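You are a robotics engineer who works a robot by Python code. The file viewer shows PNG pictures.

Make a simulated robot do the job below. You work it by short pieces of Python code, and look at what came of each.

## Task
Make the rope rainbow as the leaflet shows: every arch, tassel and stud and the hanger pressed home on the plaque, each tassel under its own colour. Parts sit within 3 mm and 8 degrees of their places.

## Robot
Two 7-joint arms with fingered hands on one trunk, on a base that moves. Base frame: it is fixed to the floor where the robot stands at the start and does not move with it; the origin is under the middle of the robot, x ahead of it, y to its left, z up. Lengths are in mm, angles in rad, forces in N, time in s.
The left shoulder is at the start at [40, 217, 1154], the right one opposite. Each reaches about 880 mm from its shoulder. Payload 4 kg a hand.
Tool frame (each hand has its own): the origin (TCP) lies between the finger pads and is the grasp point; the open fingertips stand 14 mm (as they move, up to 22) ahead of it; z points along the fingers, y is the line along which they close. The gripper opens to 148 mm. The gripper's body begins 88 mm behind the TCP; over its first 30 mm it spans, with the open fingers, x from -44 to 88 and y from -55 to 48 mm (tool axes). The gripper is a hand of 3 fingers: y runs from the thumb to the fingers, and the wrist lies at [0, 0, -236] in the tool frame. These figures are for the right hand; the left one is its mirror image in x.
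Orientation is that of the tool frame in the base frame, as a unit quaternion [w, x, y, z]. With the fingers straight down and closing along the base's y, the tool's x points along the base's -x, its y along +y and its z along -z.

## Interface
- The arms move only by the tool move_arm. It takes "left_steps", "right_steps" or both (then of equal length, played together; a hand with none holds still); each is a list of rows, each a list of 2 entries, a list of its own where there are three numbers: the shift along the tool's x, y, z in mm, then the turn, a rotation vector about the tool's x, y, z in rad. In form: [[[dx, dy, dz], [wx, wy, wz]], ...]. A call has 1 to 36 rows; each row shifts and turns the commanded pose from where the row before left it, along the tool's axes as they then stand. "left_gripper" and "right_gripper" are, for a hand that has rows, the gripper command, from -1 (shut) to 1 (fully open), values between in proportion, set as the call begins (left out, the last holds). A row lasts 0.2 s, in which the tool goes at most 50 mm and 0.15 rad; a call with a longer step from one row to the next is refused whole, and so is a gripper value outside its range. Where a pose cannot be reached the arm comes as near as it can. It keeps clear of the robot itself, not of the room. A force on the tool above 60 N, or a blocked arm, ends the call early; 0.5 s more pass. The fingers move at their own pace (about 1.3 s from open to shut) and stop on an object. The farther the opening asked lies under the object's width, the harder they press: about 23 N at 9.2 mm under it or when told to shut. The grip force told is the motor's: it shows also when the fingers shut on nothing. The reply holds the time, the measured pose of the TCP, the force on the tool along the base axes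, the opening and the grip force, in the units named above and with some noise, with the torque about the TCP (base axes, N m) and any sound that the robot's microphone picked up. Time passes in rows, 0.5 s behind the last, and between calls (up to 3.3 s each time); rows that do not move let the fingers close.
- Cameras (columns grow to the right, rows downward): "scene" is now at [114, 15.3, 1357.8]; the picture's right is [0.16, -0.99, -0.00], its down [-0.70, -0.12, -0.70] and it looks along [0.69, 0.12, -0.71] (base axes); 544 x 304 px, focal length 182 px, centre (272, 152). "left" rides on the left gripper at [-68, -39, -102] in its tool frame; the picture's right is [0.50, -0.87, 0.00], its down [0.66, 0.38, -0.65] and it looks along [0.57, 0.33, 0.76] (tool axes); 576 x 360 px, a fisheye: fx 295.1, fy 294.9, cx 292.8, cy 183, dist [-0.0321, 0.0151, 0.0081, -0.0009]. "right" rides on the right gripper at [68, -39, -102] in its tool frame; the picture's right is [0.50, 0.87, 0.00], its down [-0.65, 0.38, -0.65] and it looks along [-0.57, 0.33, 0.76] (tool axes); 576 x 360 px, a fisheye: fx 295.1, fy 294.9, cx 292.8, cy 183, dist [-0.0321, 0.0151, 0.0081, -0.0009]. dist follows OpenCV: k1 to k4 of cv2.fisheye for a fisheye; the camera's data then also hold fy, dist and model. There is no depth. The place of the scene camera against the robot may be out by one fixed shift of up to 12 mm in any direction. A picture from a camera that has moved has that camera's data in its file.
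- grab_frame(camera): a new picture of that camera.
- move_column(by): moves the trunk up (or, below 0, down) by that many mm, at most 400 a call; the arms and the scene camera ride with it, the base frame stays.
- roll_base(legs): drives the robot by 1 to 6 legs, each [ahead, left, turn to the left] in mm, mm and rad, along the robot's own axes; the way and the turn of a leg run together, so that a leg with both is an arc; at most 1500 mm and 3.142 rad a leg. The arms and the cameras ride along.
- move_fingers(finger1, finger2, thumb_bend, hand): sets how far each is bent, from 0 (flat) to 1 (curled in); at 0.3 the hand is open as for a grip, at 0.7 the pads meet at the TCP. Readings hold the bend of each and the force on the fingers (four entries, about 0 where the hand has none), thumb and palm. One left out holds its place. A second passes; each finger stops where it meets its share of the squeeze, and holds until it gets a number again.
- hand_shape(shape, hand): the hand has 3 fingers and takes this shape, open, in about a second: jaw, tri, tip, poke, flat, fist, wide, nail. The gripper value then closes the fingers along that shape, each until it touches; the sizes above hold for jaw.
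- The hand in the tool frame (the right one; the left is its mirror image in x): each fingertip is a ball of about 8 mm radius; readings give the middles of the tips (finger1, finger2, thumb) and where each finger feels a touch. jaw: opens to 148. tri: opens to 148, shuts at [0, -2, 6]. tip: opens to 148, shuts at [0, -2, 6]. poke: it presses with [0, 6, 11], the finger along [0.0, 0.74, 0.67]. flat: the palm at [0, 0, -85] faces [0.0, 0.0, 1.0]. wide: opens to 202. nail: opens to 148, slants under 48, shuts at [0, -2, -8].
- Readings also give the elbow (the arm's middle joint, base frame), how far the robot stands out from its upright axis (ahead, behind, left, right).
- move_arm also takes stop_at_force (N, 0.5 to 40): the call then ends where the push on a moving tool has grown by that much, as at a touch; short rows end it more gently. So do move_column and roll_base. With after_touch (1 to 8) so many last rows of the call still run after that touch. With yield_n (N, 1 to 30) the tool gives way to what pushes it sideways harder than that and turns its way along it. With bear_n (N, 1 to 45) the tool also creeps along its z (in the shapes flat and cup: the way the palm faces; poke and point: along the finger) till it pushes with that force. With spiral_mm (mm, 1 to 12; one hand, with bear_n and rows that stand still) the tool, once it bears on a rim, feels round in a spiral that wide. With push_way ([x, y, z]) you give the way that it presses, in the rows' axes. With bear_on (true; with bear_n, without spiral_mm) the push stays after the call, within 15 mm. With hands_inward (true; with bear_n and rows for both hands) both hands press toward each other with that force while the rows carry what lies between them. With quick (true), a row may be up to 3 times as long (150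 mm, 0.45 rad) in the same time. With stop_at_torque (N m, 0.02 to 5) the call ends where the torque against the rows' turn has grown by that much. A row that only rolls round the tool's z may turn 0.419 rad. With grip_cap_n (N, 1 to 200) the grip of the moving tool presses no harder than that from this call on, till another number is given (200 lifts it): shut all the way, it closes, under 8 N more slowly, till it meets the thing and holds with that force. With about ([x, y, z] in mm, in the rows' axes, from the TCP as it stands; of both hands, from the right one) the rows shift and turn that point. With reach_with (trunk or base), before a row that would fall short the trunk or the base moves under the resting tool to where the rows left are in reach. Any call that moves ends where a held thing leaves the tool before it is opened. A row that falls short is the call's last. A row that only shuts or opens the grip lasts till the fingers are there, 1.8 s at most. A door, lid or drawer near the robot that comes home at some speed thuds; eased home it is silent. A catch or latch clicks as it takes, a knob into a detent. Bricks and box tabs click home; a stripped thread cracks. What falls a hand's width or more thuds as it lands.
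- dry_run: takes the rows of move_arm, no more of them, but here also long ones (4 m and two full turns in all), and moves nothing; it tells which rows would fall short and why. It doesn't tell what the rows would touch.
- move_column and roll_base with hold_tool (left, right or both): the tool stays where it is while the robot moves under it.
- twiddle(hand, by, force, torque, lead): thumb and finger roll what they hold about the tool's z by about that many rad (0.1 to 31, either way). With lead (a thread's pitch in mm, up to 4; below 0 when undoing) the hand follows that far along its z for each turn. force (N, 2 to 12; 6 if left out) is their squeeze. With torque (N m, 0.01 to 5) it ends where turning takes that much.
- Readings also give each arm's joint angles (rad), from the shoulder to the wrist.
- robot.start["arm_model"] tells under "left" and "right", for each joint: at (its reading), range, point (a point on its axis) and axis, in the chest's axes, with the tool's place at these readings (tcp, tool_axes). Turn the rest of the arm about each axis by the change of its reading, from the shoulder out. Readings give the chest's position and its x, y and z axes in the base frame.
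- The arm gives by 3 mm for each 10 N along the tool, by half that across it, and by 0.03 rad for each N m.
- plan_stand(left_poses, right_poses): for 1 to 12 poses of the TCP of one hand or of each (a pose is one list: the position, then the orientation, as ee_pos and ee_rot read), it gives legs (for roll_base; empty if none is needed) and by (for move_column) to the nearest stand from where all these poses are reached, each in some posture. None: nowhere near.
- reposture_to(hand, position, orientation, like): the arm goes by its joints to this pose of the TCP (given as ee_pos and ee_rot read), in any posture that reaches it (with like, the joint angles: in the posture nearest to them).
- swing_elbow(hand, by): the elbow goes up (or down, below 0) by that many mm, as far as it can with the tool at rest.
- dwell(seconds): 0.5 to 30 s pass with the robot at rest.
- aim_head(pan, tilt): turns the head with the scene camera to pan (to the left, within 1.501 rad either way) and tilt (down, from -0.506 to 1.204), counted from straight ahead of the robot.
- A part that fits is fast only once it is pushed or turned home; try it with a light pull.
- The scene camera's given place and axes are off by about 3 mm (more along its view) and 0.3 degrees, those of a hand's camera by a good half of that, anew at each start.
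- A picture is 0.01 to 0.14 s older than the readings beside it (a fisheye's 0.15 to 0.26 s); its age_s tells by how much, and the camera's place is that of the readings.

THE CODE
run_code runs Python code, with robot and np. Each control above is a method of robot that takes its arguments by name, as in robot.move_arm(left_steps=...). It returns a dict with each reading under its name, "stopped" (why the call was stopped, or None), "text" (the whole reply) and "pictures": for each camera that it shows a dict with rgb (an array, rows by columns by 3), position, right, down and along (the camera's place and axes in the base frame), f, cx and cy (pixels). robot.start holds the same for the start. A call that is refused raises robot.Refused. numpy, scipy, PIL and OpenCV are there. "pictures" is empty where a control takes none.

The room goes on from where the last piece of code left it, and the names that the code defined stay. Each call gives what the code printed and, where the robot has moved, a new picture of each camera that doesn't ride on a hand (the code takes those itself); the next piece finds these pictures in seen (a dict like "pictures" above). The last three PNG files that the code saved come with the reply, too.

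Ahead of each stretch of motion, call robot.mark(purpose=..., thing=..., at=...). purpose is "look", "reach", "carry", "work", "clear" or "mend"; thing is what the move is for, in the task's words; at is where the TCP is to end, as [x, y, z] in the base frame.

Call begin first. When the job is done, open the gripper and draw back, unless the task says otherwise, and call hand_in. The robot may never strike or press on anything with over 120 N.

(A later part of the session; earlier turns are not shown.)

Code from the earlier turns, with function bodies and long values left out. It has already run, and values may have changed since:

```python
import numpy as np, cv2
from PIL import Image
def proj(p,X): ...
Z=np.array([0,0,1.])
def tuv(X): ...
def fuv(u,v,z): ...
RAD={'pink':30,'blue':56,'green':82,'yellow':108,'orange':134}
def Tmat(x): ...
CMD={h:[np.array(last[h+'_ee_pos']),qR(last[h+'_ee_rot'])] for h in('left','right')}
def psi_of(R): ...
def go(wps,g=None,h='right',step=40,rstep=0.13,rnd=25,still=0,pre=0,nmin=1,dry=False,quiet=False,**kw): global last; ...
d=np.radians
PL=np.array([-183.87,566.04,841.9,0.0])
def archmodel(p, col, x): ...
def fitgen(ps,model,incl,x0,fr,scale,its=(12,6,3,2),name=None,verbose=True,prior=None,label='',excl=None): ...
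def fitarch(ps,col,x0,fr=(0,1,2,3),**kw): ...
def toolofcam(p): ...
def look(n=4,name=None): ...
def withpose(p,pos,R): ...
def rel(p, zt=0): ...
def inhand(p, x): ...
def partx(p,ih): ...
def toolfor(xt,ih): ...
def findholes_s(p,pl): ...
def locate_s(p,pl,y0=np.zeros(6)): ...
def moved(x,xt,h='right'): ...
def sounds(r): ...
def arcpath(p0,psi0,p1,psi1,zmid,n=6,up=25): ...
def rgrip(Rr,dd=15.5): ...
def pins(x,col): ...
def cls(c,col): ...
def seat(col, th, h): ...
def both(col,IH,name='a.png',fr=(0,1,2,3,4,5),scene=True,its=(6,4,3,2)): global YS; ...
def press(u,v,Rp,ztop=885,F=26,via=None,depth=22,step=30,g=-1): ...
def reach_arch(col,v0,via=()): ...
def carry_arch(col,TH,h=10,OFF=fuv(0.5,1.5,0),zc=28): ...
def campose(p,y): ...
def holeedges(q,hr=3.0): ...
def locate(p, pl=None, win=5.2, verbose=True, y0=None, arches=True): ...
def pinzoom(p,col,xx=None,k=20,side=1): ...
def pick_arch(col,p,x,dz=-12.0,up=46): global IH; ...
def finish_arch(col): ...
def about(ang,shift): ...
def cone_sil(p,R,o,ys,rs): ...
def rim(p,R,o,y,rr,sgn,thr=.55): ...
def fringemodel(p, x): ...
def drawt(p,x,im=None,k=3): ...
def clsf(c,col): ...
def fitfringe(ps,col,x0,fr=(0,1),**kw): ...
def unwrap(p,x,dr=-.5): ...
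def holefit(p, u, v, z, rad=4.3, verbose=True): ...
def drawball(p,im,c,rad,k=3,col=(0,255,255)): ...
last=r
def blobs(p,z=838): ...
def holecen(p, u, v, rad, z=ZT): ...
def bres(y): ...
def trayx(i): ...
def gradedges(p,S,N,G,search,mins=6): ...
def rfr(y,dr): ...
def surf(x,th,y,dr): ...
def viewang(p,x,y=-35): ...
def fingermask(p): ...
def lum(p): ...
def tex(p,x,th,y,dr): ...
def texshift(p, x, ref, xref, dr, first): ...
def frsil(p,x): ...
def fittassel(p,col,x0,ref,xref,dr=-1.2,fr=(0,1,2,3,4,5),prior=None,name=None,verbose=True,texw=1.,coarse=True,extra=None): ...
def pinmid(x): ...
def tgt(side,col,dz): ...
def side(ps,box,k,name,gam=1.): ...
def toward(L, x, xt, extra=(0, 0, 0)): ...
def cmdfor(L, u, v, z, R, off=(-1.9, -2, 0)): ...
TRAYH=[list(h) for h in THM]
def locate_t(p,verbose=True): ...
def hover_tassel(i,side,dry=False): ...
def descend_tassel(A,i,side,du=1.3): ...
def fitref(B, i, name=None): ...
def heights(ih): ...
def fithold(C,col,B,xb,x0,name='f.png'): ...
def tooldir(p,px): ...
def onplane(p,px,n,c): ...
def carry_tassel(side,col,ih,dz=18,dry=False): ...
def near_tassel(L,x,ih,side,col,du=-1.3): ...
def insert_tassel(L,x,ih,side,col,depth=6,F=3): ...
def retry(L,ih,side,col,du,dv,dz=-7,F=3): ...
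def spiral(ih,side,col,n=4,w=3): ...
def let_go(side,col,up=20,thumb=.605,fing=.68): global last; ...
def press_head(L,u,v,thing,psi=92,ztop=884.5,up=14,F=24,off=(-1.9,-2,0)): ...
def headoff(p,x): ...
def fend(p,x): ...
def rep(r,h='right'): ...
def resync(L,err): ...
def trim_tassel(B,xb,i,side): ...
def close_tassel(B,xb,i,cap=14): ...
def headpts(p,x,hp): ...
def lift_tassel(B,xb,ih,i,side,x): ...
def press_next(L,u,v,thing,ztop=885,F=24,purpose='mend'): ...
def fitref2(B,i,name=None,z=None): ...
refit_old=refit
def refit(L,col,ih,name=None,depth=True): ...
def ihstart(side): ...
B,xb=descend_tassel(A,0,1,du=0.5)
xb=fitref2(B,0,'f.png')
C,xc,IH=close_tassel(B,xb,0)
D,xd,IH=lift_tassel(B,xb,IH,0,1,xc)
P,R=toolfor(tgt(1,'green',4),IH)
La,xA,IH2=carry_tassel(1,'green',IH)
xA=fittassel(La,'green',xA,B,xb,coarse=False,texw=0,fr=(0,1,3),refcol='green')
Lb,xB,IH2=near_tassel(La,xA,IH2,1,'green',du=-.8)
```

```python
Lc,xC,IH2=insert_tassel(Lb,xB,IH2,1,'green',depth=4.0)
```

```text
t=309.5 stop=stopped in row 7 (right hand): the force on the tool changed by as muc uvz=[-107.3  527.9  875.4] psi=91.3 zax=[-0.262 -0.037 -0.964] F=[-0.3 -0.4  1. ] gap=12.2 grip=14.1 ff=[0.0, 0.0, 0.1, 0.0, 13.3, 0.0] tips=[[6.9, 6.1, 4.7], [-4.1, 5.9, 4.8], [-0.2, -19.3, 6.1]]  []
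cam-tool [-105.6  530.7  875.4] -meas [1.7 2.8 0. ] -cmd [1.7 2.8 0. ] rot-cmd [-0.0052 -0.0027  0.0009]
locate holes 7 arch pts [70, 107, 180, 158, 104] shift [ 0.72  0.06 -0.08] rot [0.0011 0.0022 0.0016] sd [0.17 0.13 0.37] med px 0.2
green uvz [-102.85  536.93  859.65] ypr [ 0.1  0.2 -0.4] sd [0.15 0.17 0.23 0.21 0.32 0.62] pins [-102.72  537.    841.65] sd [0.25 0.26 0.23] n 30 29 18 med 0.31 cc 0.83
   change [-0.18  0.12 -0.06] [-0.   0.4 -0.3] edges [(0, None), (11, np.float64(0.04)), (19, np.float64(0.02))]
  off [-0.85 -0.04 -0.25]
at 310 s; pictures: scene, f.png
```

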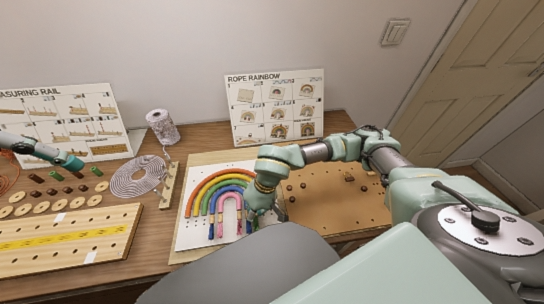

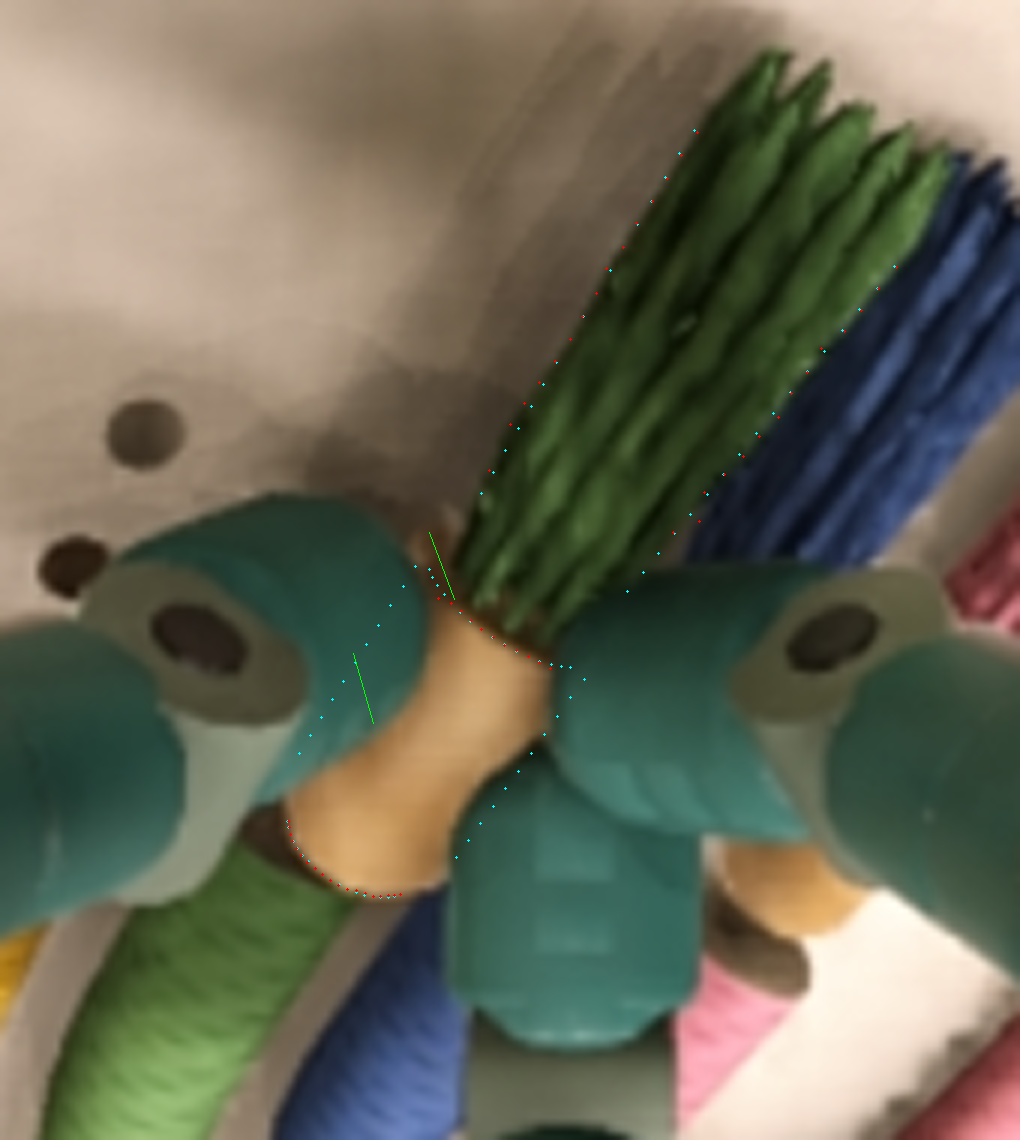

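```python
def pinview(Ls,xs,sd,col,name='s.png',k=22,w=22):
    ims=[]
    for L,x in zip(Ls,xs):
        R,o=Tmat(x); tip=o+R@[0,-7,-18]; c=proj(L,tip[None])[0].astype(int); x0_,y0_=c-w//1
        im=L['rgb'][y0_:y0_+2*w,x0_:x0_+2*w].astype(float); im=np.clip(im/np.percentile(im,97),0,1)**.7*255
        im=cv2.resize(im.astype(np.uint8),None,fx=k,fy=k,interpolation=cv2.INTER_CUBIC); f=lambda q:tuple(((q-[x0_,y0_]+.5)*k).astype(int))
        th=np.linspace(0,6.283,24)
        for q in proj(L,np.array([tip+R@[2.5*np.cos(t),2.5*np.sin(t),0] for t in th])): cv2.circle(im,f(q),2,(0,255,0),-1)
        for q in proj(L,np.array([fuv(PL[0]+sd*RAD[col]+3*np.cos(t),PL[1]-36+3*np.sin(t),PL[2]) for t in th])): cv2.circle(im,f(q),2,(0,255,255),-1)
        ims.append(im)
    Image.fromarray(np.hstack(ims)).save(name)
pinview([Lb,Lc],[xB,xC],1,'green')
pinview([La,D],[xA,xd],1,'green','t.png')
```

```text
at 310 s; pictures: s.png, t.png
```

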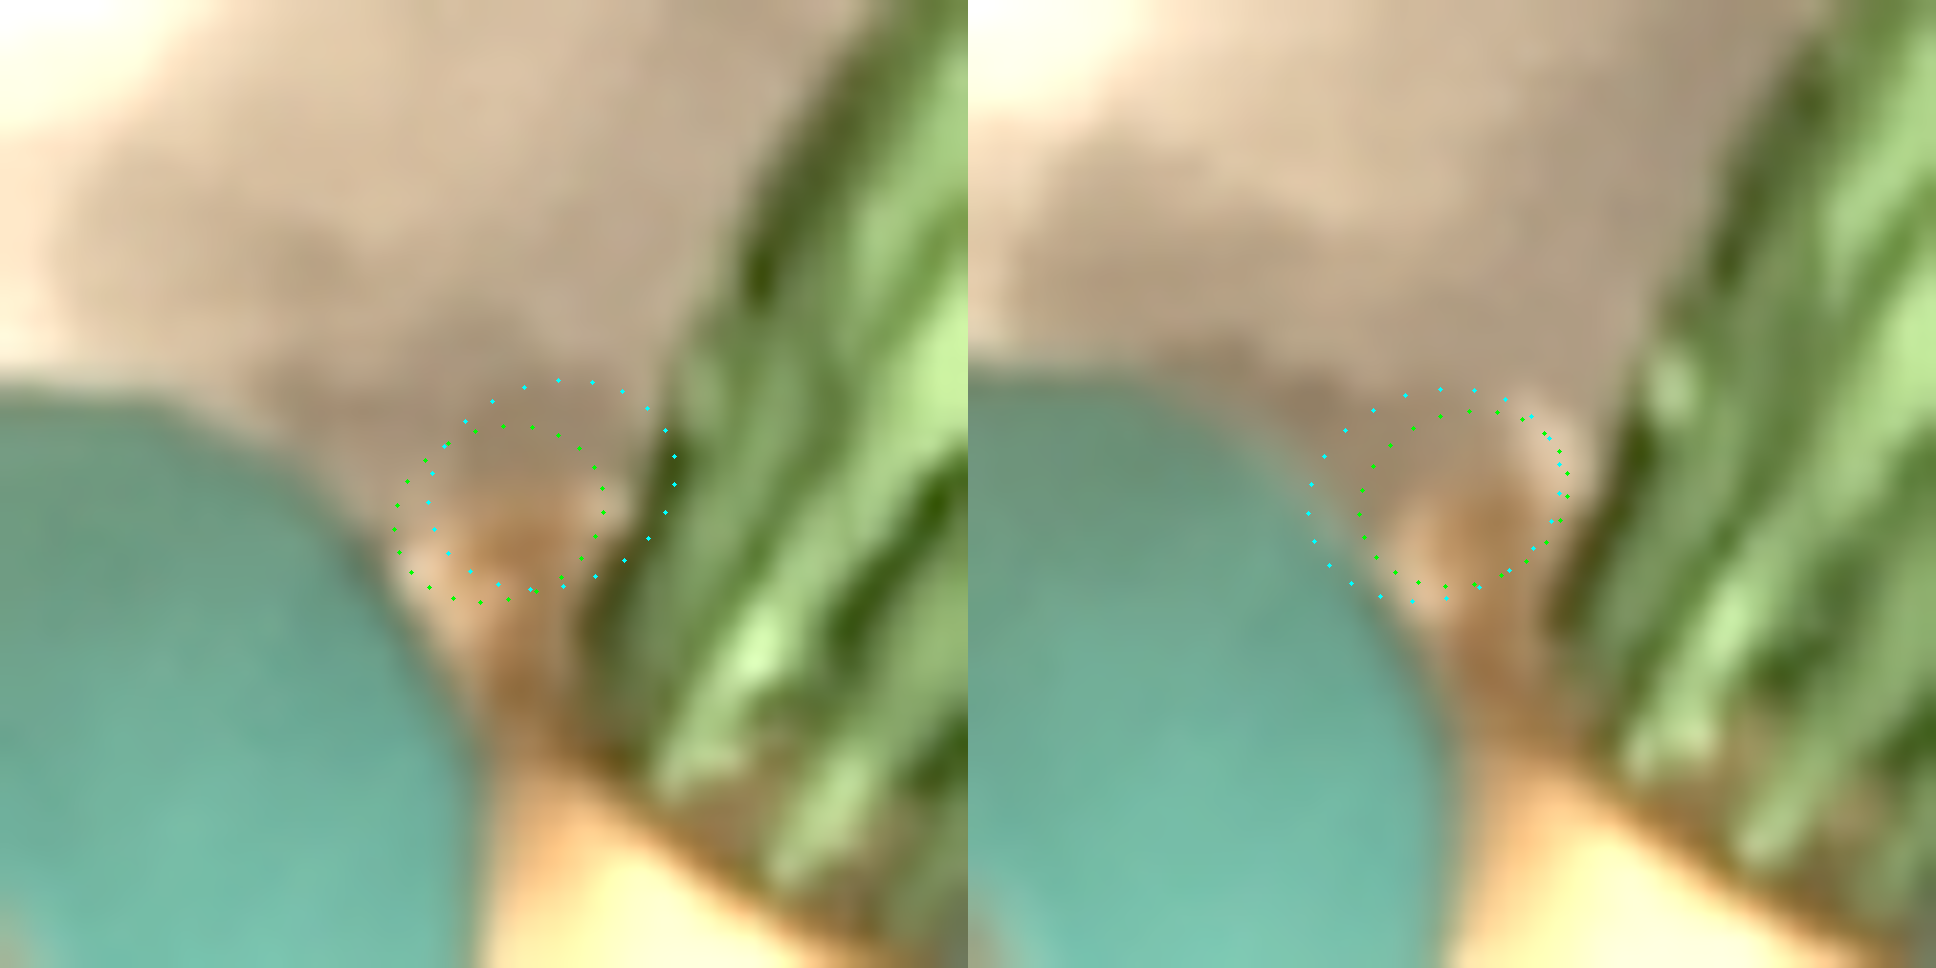

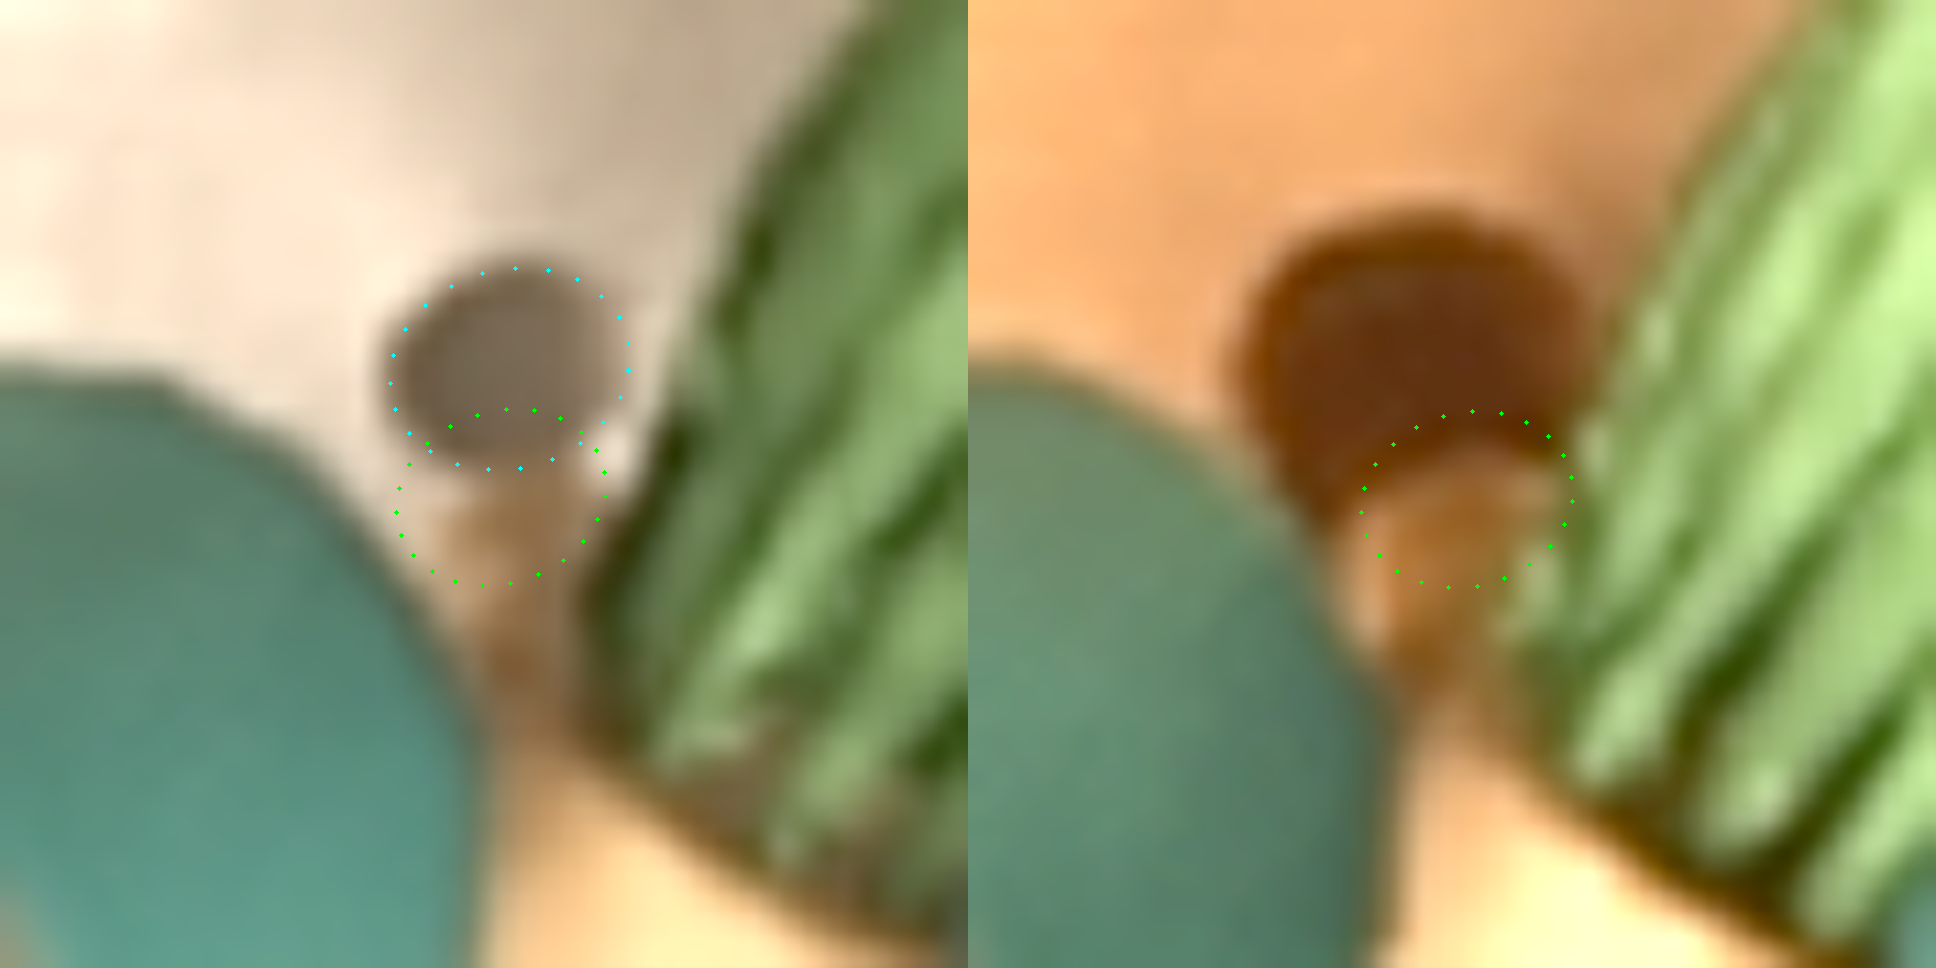

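```python
Lc,xC,IH2=retry(Lc,IH2,1,'green',1.5,-.3,dz=-4.6)
pinview([Lc],[xC],1,'green')
```

```text
t=311.3 stop= uvz=[-105.2  528.5  869.8] psi=91.2 zax=[-0.264 -0.036 -0.964] F=[ 0.9  0.3 -0.1] gap=12.2 grip=14.4 ff=[0.0, 0.0, 0.1, 0.0, 13.2, 0.0] tips=[[6.9, 6.1, 4.7], [-4.1, 5.9, 4.8], [-0.2, -19.3, 6.1]]  []
cam-tool [-104.2  528.7  870.4] -meas [1.  0.2 0.6] -cmd [ 1.5  1.1 -0.7] rot-cmd [-0.0053 -0.0015  0.0013]
locate holes 6 arch pts [80, 93, 184, 161, 103] shift [0.66 2.32 0.38] rot [0.0008 0.0015 0.0017] sd [0.18 0.13 0.37] med px 0.2
green uvz [-101.03  536.29  855.89] ypr [ 0.5 -1.1  0.1] sd [0.2  0.24 0.33 0.23 0.37 0.73] pins [-101.08  535.94  837.89] sd [0.27 0.34 0.33] n 30 27 17 med 0.36 cc 0.77
   change [ 0.5  -0.78  0.88] [ 0.4 -1.3  0.5] edges [(0, None), (11, np.float64(0.17)), (19, np.float64(-0.01))]
  off [ 0.79 -1.1  -4.01]
at 311 s; pictures: scene, f.png, s.png
```

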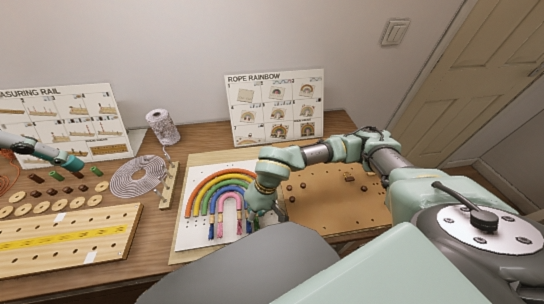

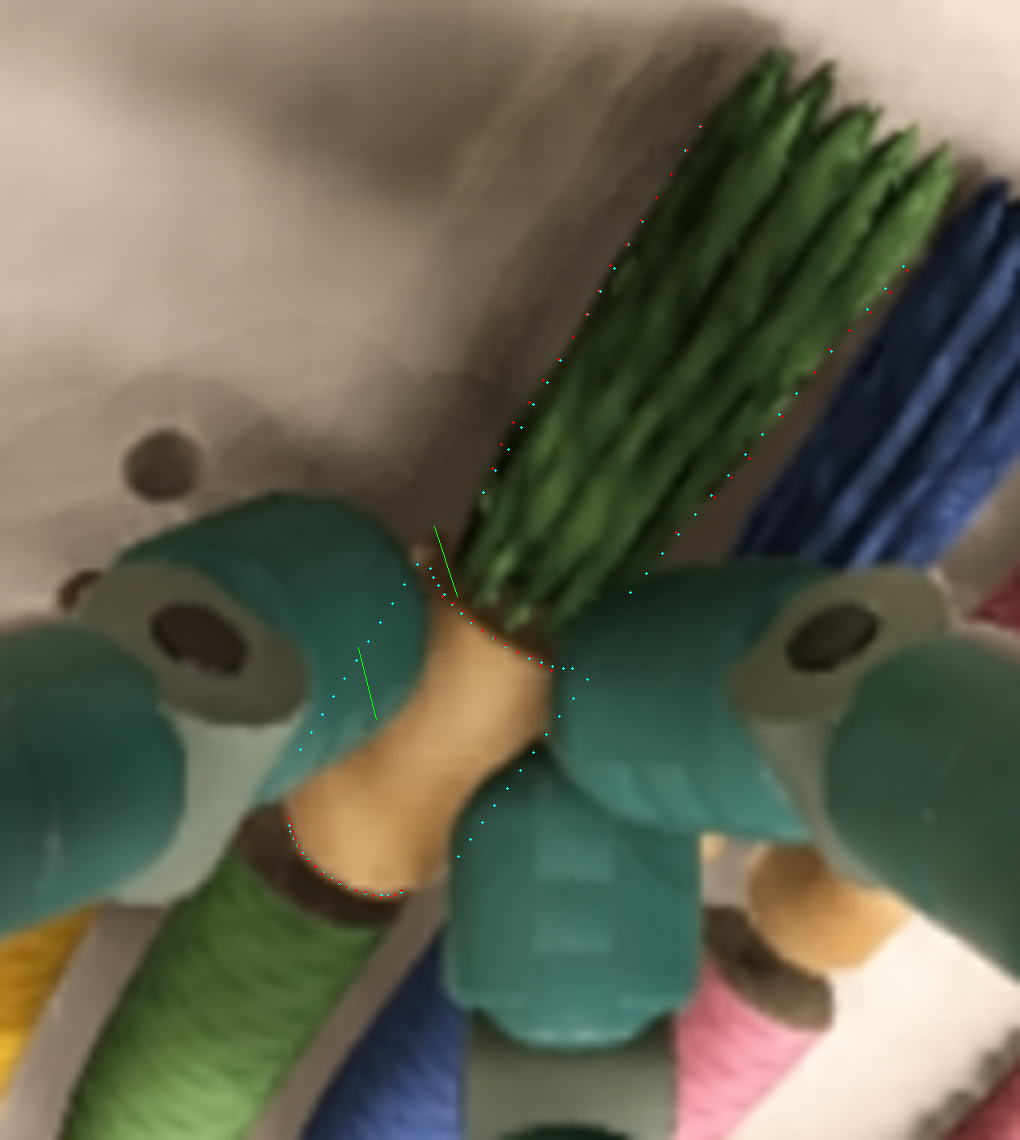

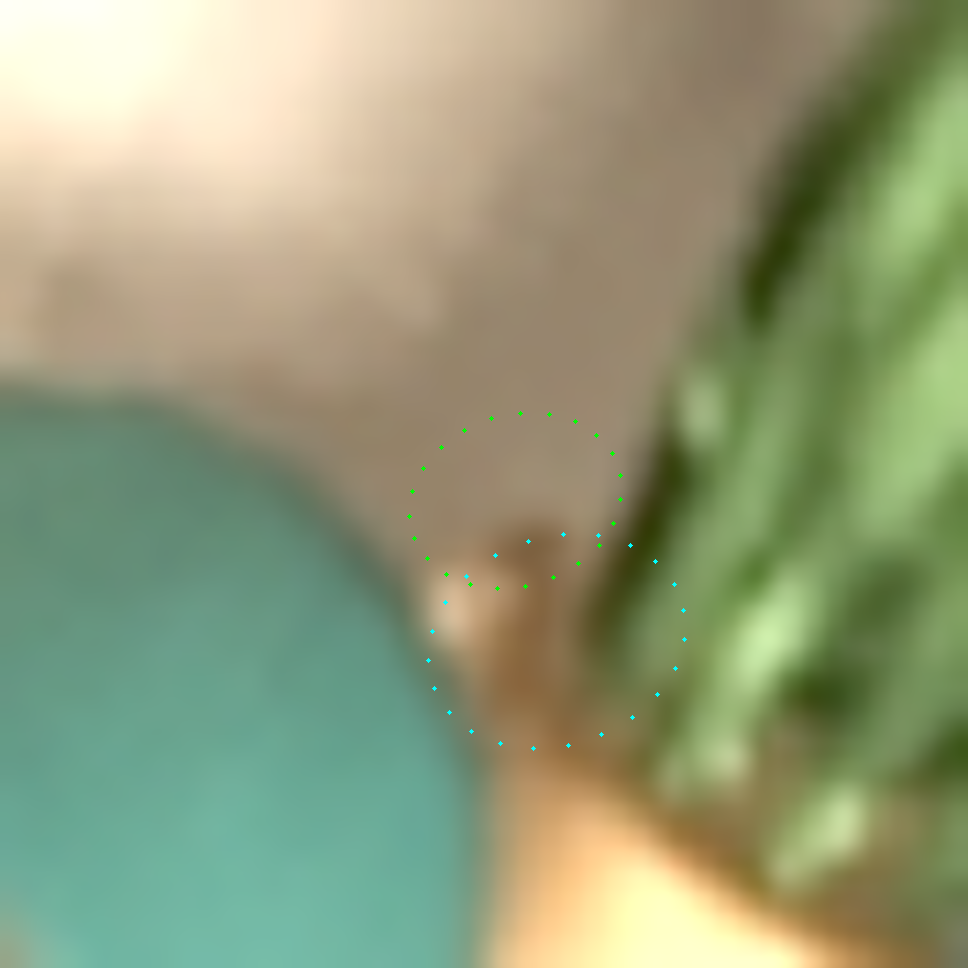

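```python
print(last['right_bend'])
let_go(1,'green',thumb=.605,fing=.70)
Le=locate(look(6)); x=refit_old(Le,'green',inhand(Le,tgt(1,'green',1.0)),'f.png',depth=False)
```

```text
[0.7, 0.71, 0.64]
t=312.4 stop= uvz=[-105.1  528.4  870. ] psi=91.2 zax=[-0.262 -0.037 -0.964] F=[-0.2 -0.5  0.3] gap=17.4 grip=0.0 ff=[0.0, 0.0, 0.0, 0.0, 0.1, 0.0] tips=[[8.0, 4.9, 6.3], [-6.7, 4.4, 5.8], [-0.8, -27.1, 6.2]]  []
cam-tool [-104.2  528.6  870.6] -meas [1.  0.2 0.6] -cmd [ 1.6  1.  -0.5] rot-cmd [-0.0049 -0.0017  0.0012]
locate holes 5 arch pts [87, 69, 187, 182, 113] shift [ 0.88  2.17 -0.47] rot [0.0009 0.002  0.001 ] sd [0.19 0.15 0.4 ] med px 0.2
green uvz [-100.34  536.91  850.9 ] ypr [0.2 0.  0. ] change [ 1.53 -0.13  0.  ] 0.22 edges [(7, np.float64(0.63)), (16, np.float64(-0.18)), (19, np.float64(-0.13))]
at 312 s; pictures: scene, f.png
```

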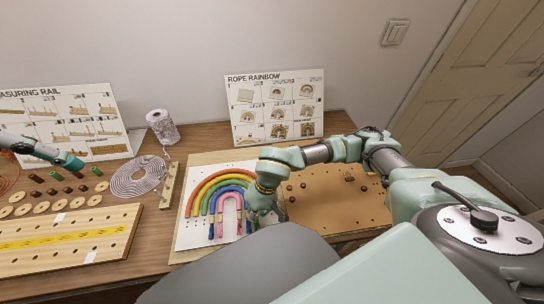

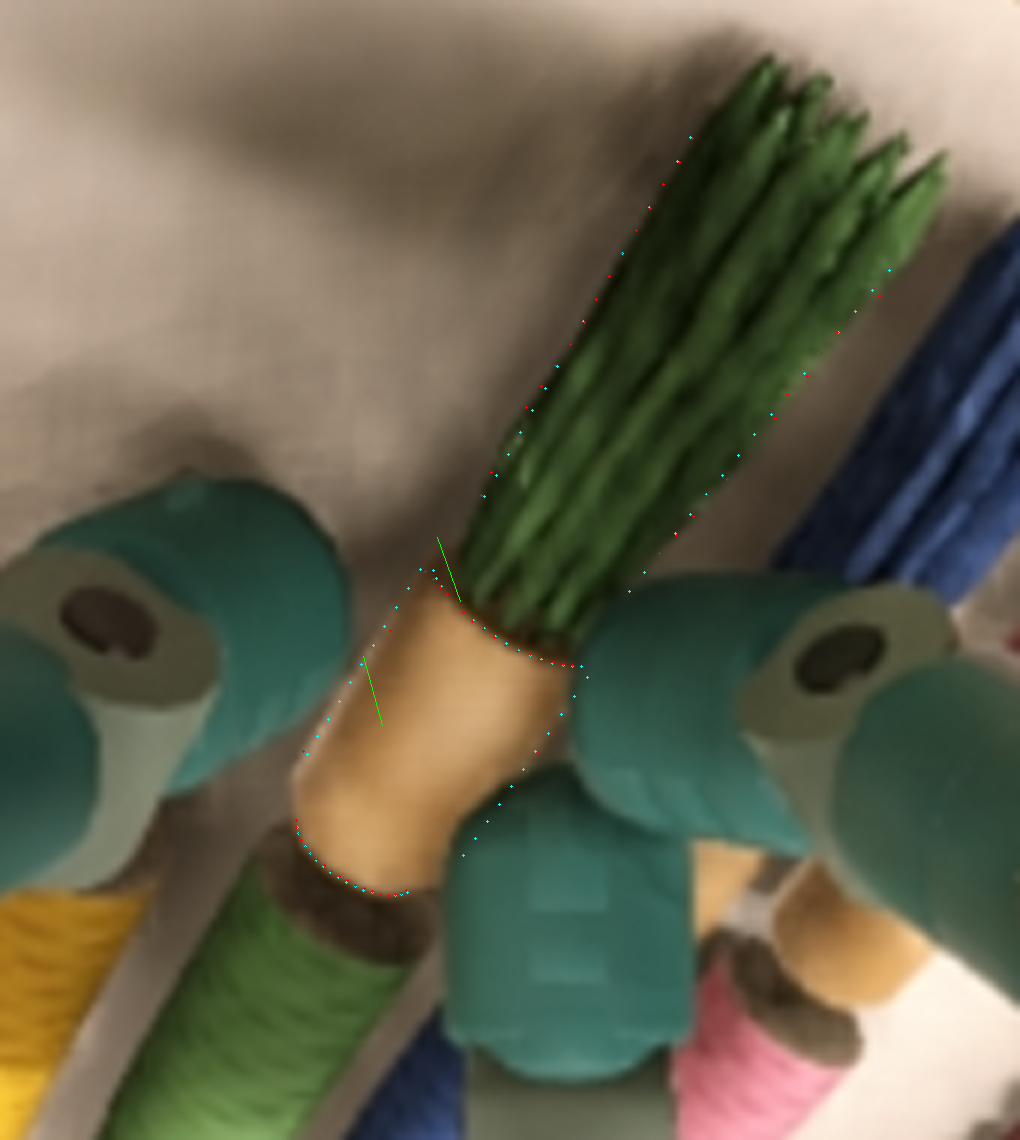

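```python
r=press_head(Le,PL[0]+82+.4,PL[1]-29,'green tassel',psi=92)
hover_tassel(5,-1,dry=True)
```

```text
pressed at [-107.8  533.4  876.2] F [0.1 0.8 1.8] True [] ['heard: snap'] t 316.1
15 every row is in reach
right fingertips at the last pose, as now bent (base frame): [[735.0, -150.0, 878.0], [732.0, -141.0, 878.0], [742.0, -143.0, 879.0]]
at 316 s; pictures: scene
```

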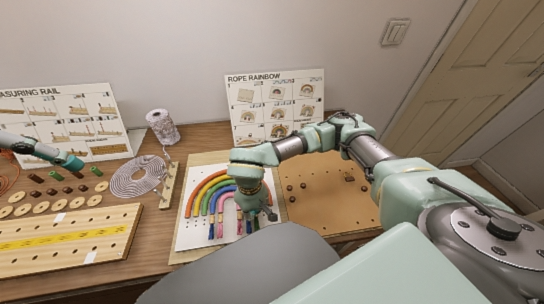

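```python
def ihstart(side):
    rho,za=(d(8),15.2) if side<0 else (d(-9),14.8)
    by=np.array([-1.,0,0]); bz=np.array([0,-np.sin(rho),-np.cos(rho)]); return np.array([-7.0,-6.3,za]),np.c_[np.cross(by,bz),by,bz]
TRAYH+= [[351.25+s*7,542.84+40*(i-2)] for i in (0,3,6,9) for s in (-1,1) if not any(abs(h[0]-351.25-s*7)<2 and abs(h[1]-542.84-40*(i-2))<2 for h in TRAYH)]
r=hover_tassel(5,-1)
A=locate_t(look(6,'a.png'))
for i in (5,4):
    x=fitref(A,i,'f.png' if i==5 else None); print((x-trayx(i))[:3].round(2))
```

```text
t=320.1 stop= uvz=[361.9 654.4 884.2] psi=179.8 zax=[ 0.     0.129 -0.992] F=[0.1 0.4 0.6] gap=34.0 grip=0.0 ff=[0.1, 0.0, 0.0, 0.0, 0.0, 0.1] tips=[[21.9, 13.4, 5.6], [-22.4, 11.6, 6.5], [-0.2, -24.3, 5.4]]  []
cam-tool [362.  654.7 884.1] -meas [ 0.1  0.3 -0.1] -cmd [ 2.7 -0.3 -0.7] rot-cmd [-0.0099  0.0004 -0.002 ]
tray holes 12 shift [ 1.38  0.37 -0.77] sd [0.14 0.12 0.11] rms px 0.05
green uvz [351.46 663.   846.8 ] ypr [90.  0.  0.] sd [0.22 0.09 0.36 0.16 0.   0.  ] pins [351.46 663.   828.8 ] sd [0.22 0.09 0.36] n 51 34 0 med 0.58 cc None
[0.21 0.16 0.17]
yellow uvz [351.   622.59 846.48] ypr [90.4  0.   0. ] sd [0.23 0.17 0.38 0.45 0.   0.  ] pins [351.   622.59 828.48] sd [0.23 0.17 0.38] n 32 2 0 med 0.27 cc None
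[-0.25 -0.25 -0.15]
at 320 s; pictures: scene, a.png, f.png
```

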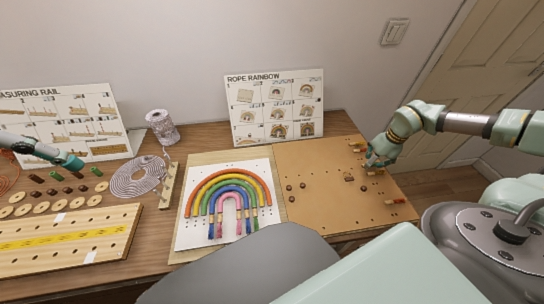

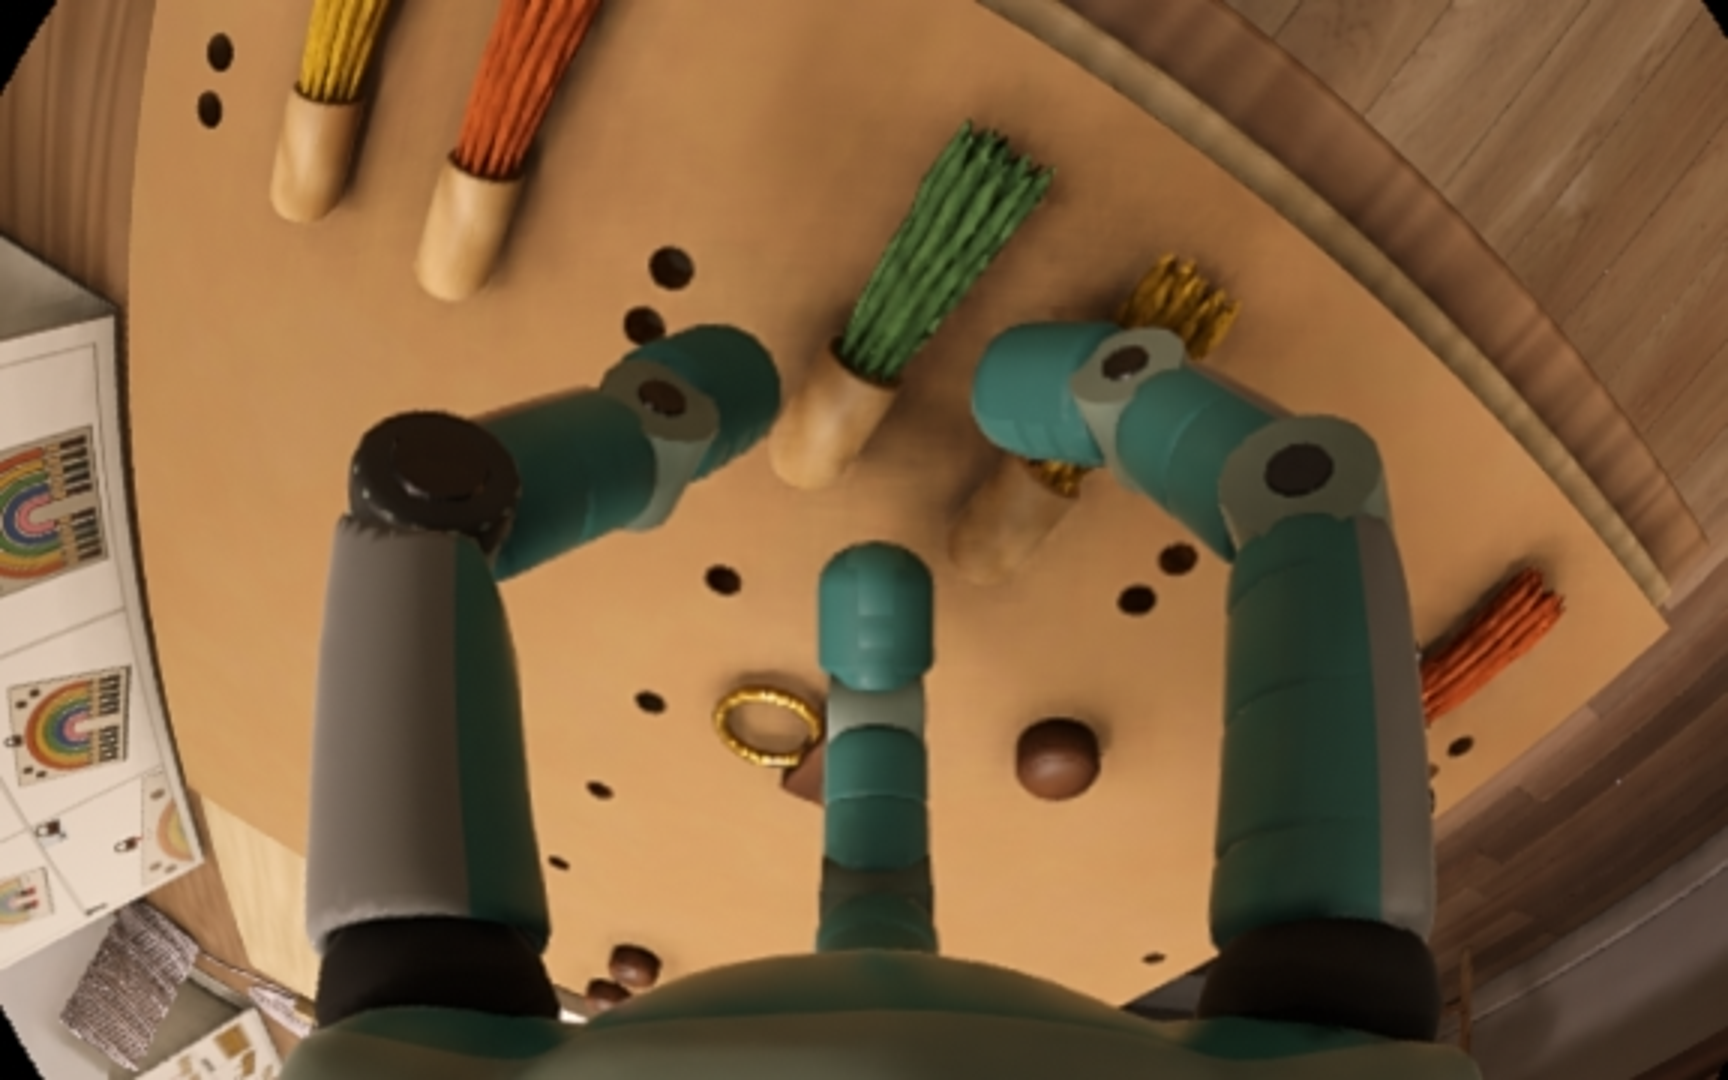

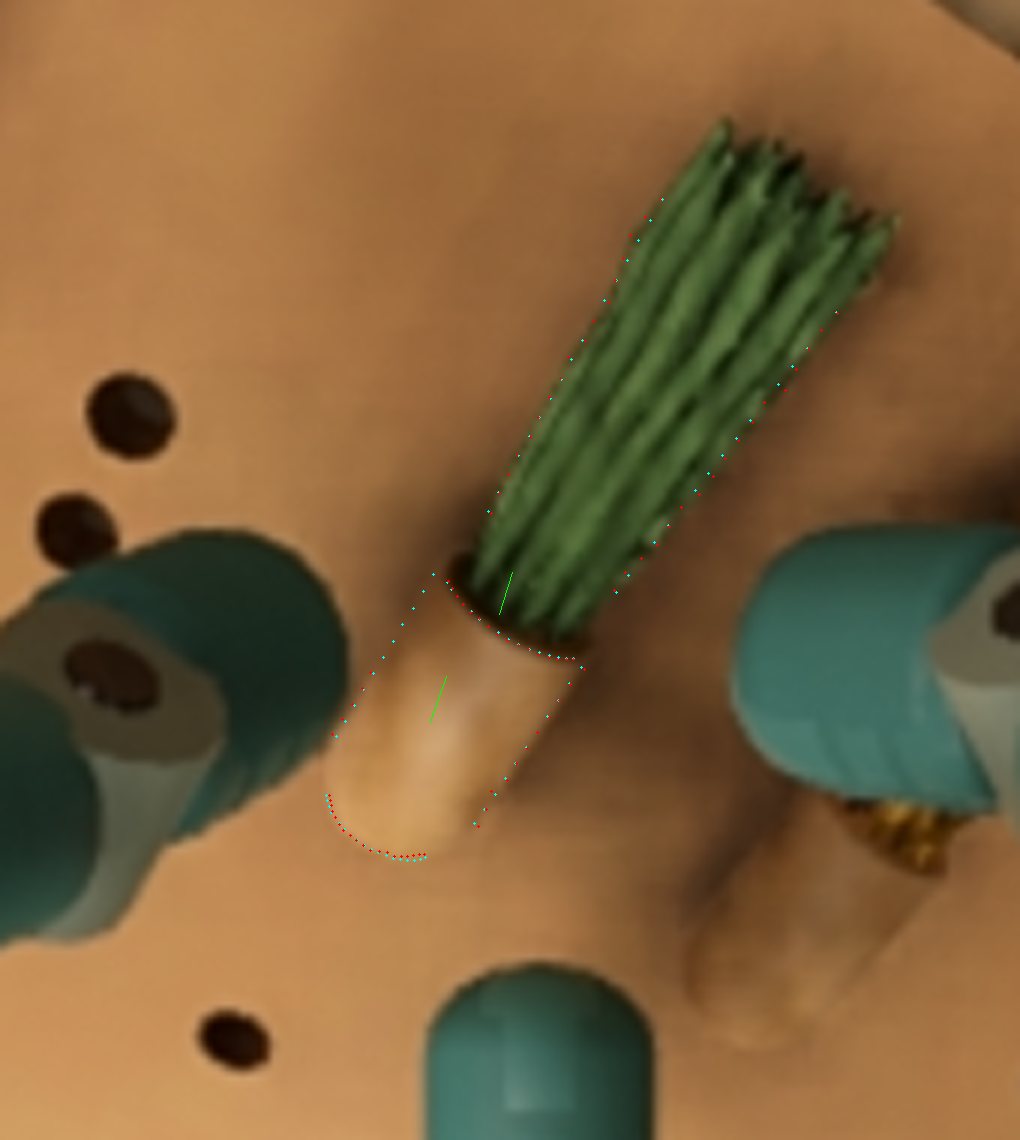

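```python
def descend_tassel(A,i,side,du=1.2,dv=0):
    P,R=toolfor(trayx(i),ihstart(side)); tp,Rt=toolofcam(A); c,Rc=A['cmd']
    Pc=c+(P-tp)+fuv(du,dv,0); Rn=R@Rt.T@Rc
    r=go([(Pc+Z*13,Rn),(Pc,Rn)],step=6,rnd=4,stop_at_force=4,still=2)
    if r['stopped']: CMD['right'][1]=Rn
    B=locate_t(look(8)); xb=fitref2(B,i,'f.png'); print('in hand',inhand(B,xb)[0].round(2),'want',ihstart(side)[0]); return B,xb
B,xb=descend_tassel(A,5,-1,du=1.2,dv=.4)
```

```text
t=321.7 stop= uvz=[357.6 653.8 860.4] psi=179.9 zax=[ 0.002  0.142 -0.99 ] F=[-0.4  0.2 -0.1] gap=34.0 grip=0.1 ff=[0.0, 0.0, 0.1, 0.1, 0.0, 0.1] tips=[[21.9, 13.4, 5.6], [-22.4, 11.6, 6.5], [-0.2, -24.3, 5.4]]  []
cam-tool [357.3 654.4 861.4] -meas [-0.3  0.6  1. ] -cmd [ 1.8 -0.6 -0.7] rot-cmd [-0.0084  0.0023 -0.0035]
tray holes 12 shift [ 1.08 -0.82  0.51] sd [0.13 0.11 0.1 ] rms px 0.17
green uvz [351.38 663.   846.63] ypr [90.1  0.   0. ] sd [0.05 0.06 0.   0.13 0.   0.  ] pins [351.38 663.   828.63] sd [0.05 0.06 0.  ] n 48 34 0 med 0.42 cc None
in hand [-6.94 -7.2  16.53] want [-7.  -6.3 15.2]
at 322 s; pictures: scene, f.png
```

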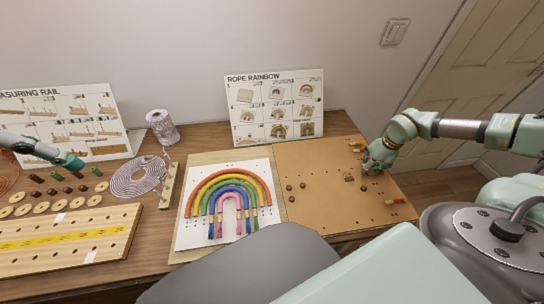

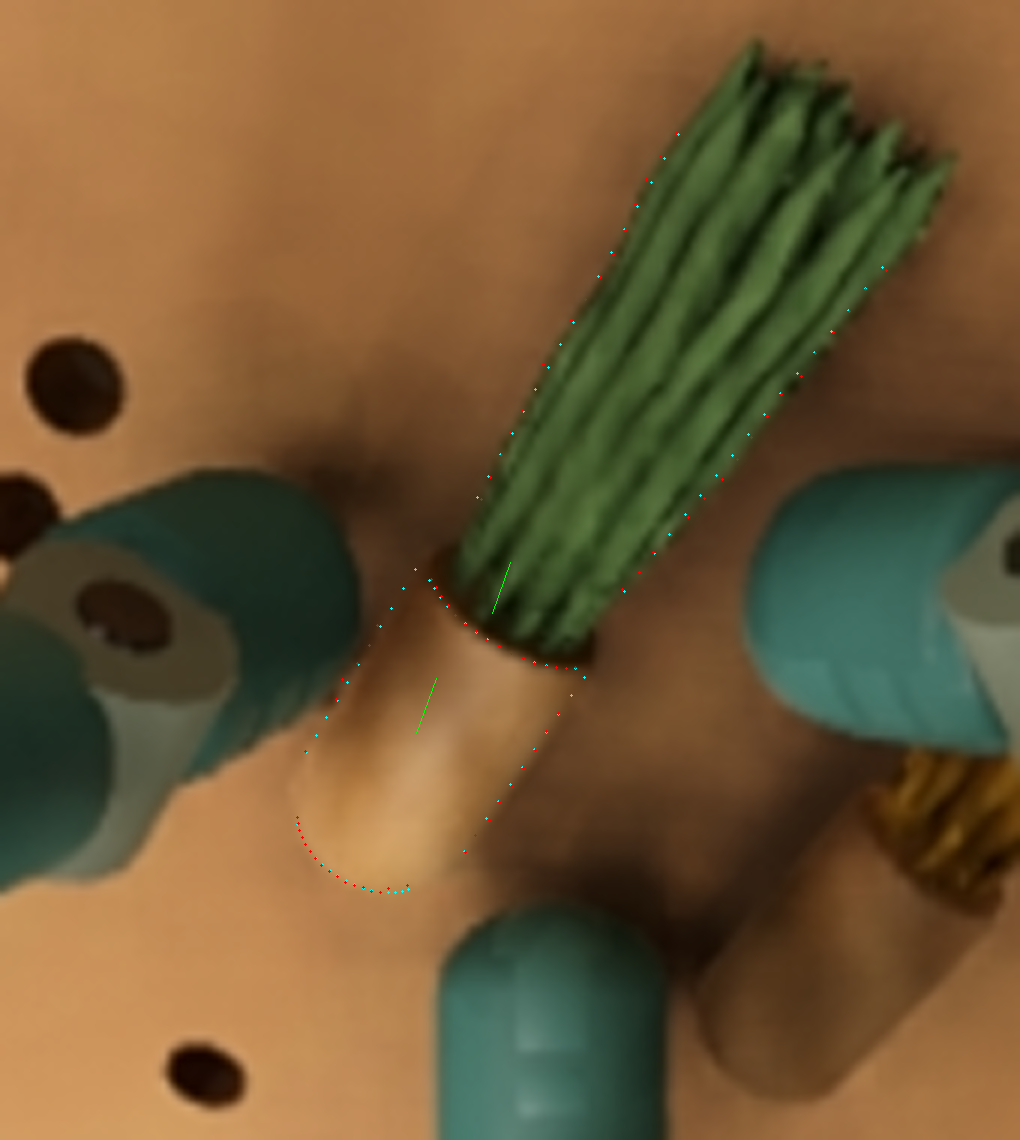

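```python
c,Rc=CMD['right']
r=go([(c+fuv(0,.9,-1.0),Rc)],step=3,stop_at_force=4,still=1,quiet=True)
if r['stopped']: CMD['right'][1]=Rc; rep(r)
B=locate_t(look(8)); xb=fitref2(B,5); print('in hand',inhand(B,xb)[0].round(2))
if abs(inhand(B,xb)[0][1]+6.5)<1.3 and inhand(B,xb)[0][2]<16.6: C,xc,IH=close_tassel(B,xb,5)
```

```text
cam-tool [358.1 654.9 860.3] -meas [-0.7  0.7 -0.5] -cmd [ 2.6 -0.9 -0.8] rot-cmd [-0.0094  0.0024 -0.0045]
tray holes 11 shift [-0.34 -1.07  0.77] sd [0.12 0.11 0.1 ] rms px 0.14
green uvz [351.35 663.   846.63] ypr [90.  0.  0.] sd [0.05 0.06 0.   0.12 0.   0.  ] pins [351.35 663.   828.63] sd [0.05 0.06 0.  ] n 50 34 0 med 0.5 cc None
in hand [-6.34 -7.03 15.67]
t=324.5 stop= uvz=[359.3 654.3 860.7] psi=179.9 zax=[ 0.002  0.142 -0.99 ] F=[ 0.7  1.1 -0.1] gap=15.9 grip=14.0 ff=[12.2, 0.0, 0.0, 0.1, 11.1, 0.0] tips=[[6.0, 4.7, 5.1], [-5.9, 3.9, 3.7], [-0.2, -21.0, 5.6]]  []
[[3.0, 0.9, 6.6], None, [-0.6, -16.3, 7.6]] [0.7, 0.71, 0.63]
cam-tool [358.6 654.9 860.3] -meas [-0.8  0.7 -0.4] -cmd [ 3.  -0.9 -0.8] rot-cmd [-0.009   0.0018 -0.0047]
tray holes 10 shift [ 0.25 -0.82  0.26] sd [0.11 0.11 0.11] rms px 0.06
coarse roll [0.87 6.  ]
green uvz [350.19 664.66 847.61] ypr [81.7 -0.8  6. ] sd [0.24 0.08 0.33 0.14 0.37 0.65] pins [350.17 662.76 829.72] sd [0.34 0.22 0.33] n 32 28 18 med 0.44 cc 0.82
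in hand [-8.56 -8.67 14.37] tips [[-13.0, -14.6, -0.4], [-14.2, -2.8, 1.2], [10.9, -5.0, 5.4]]
at 325 s; pictures: scene, f.png
```

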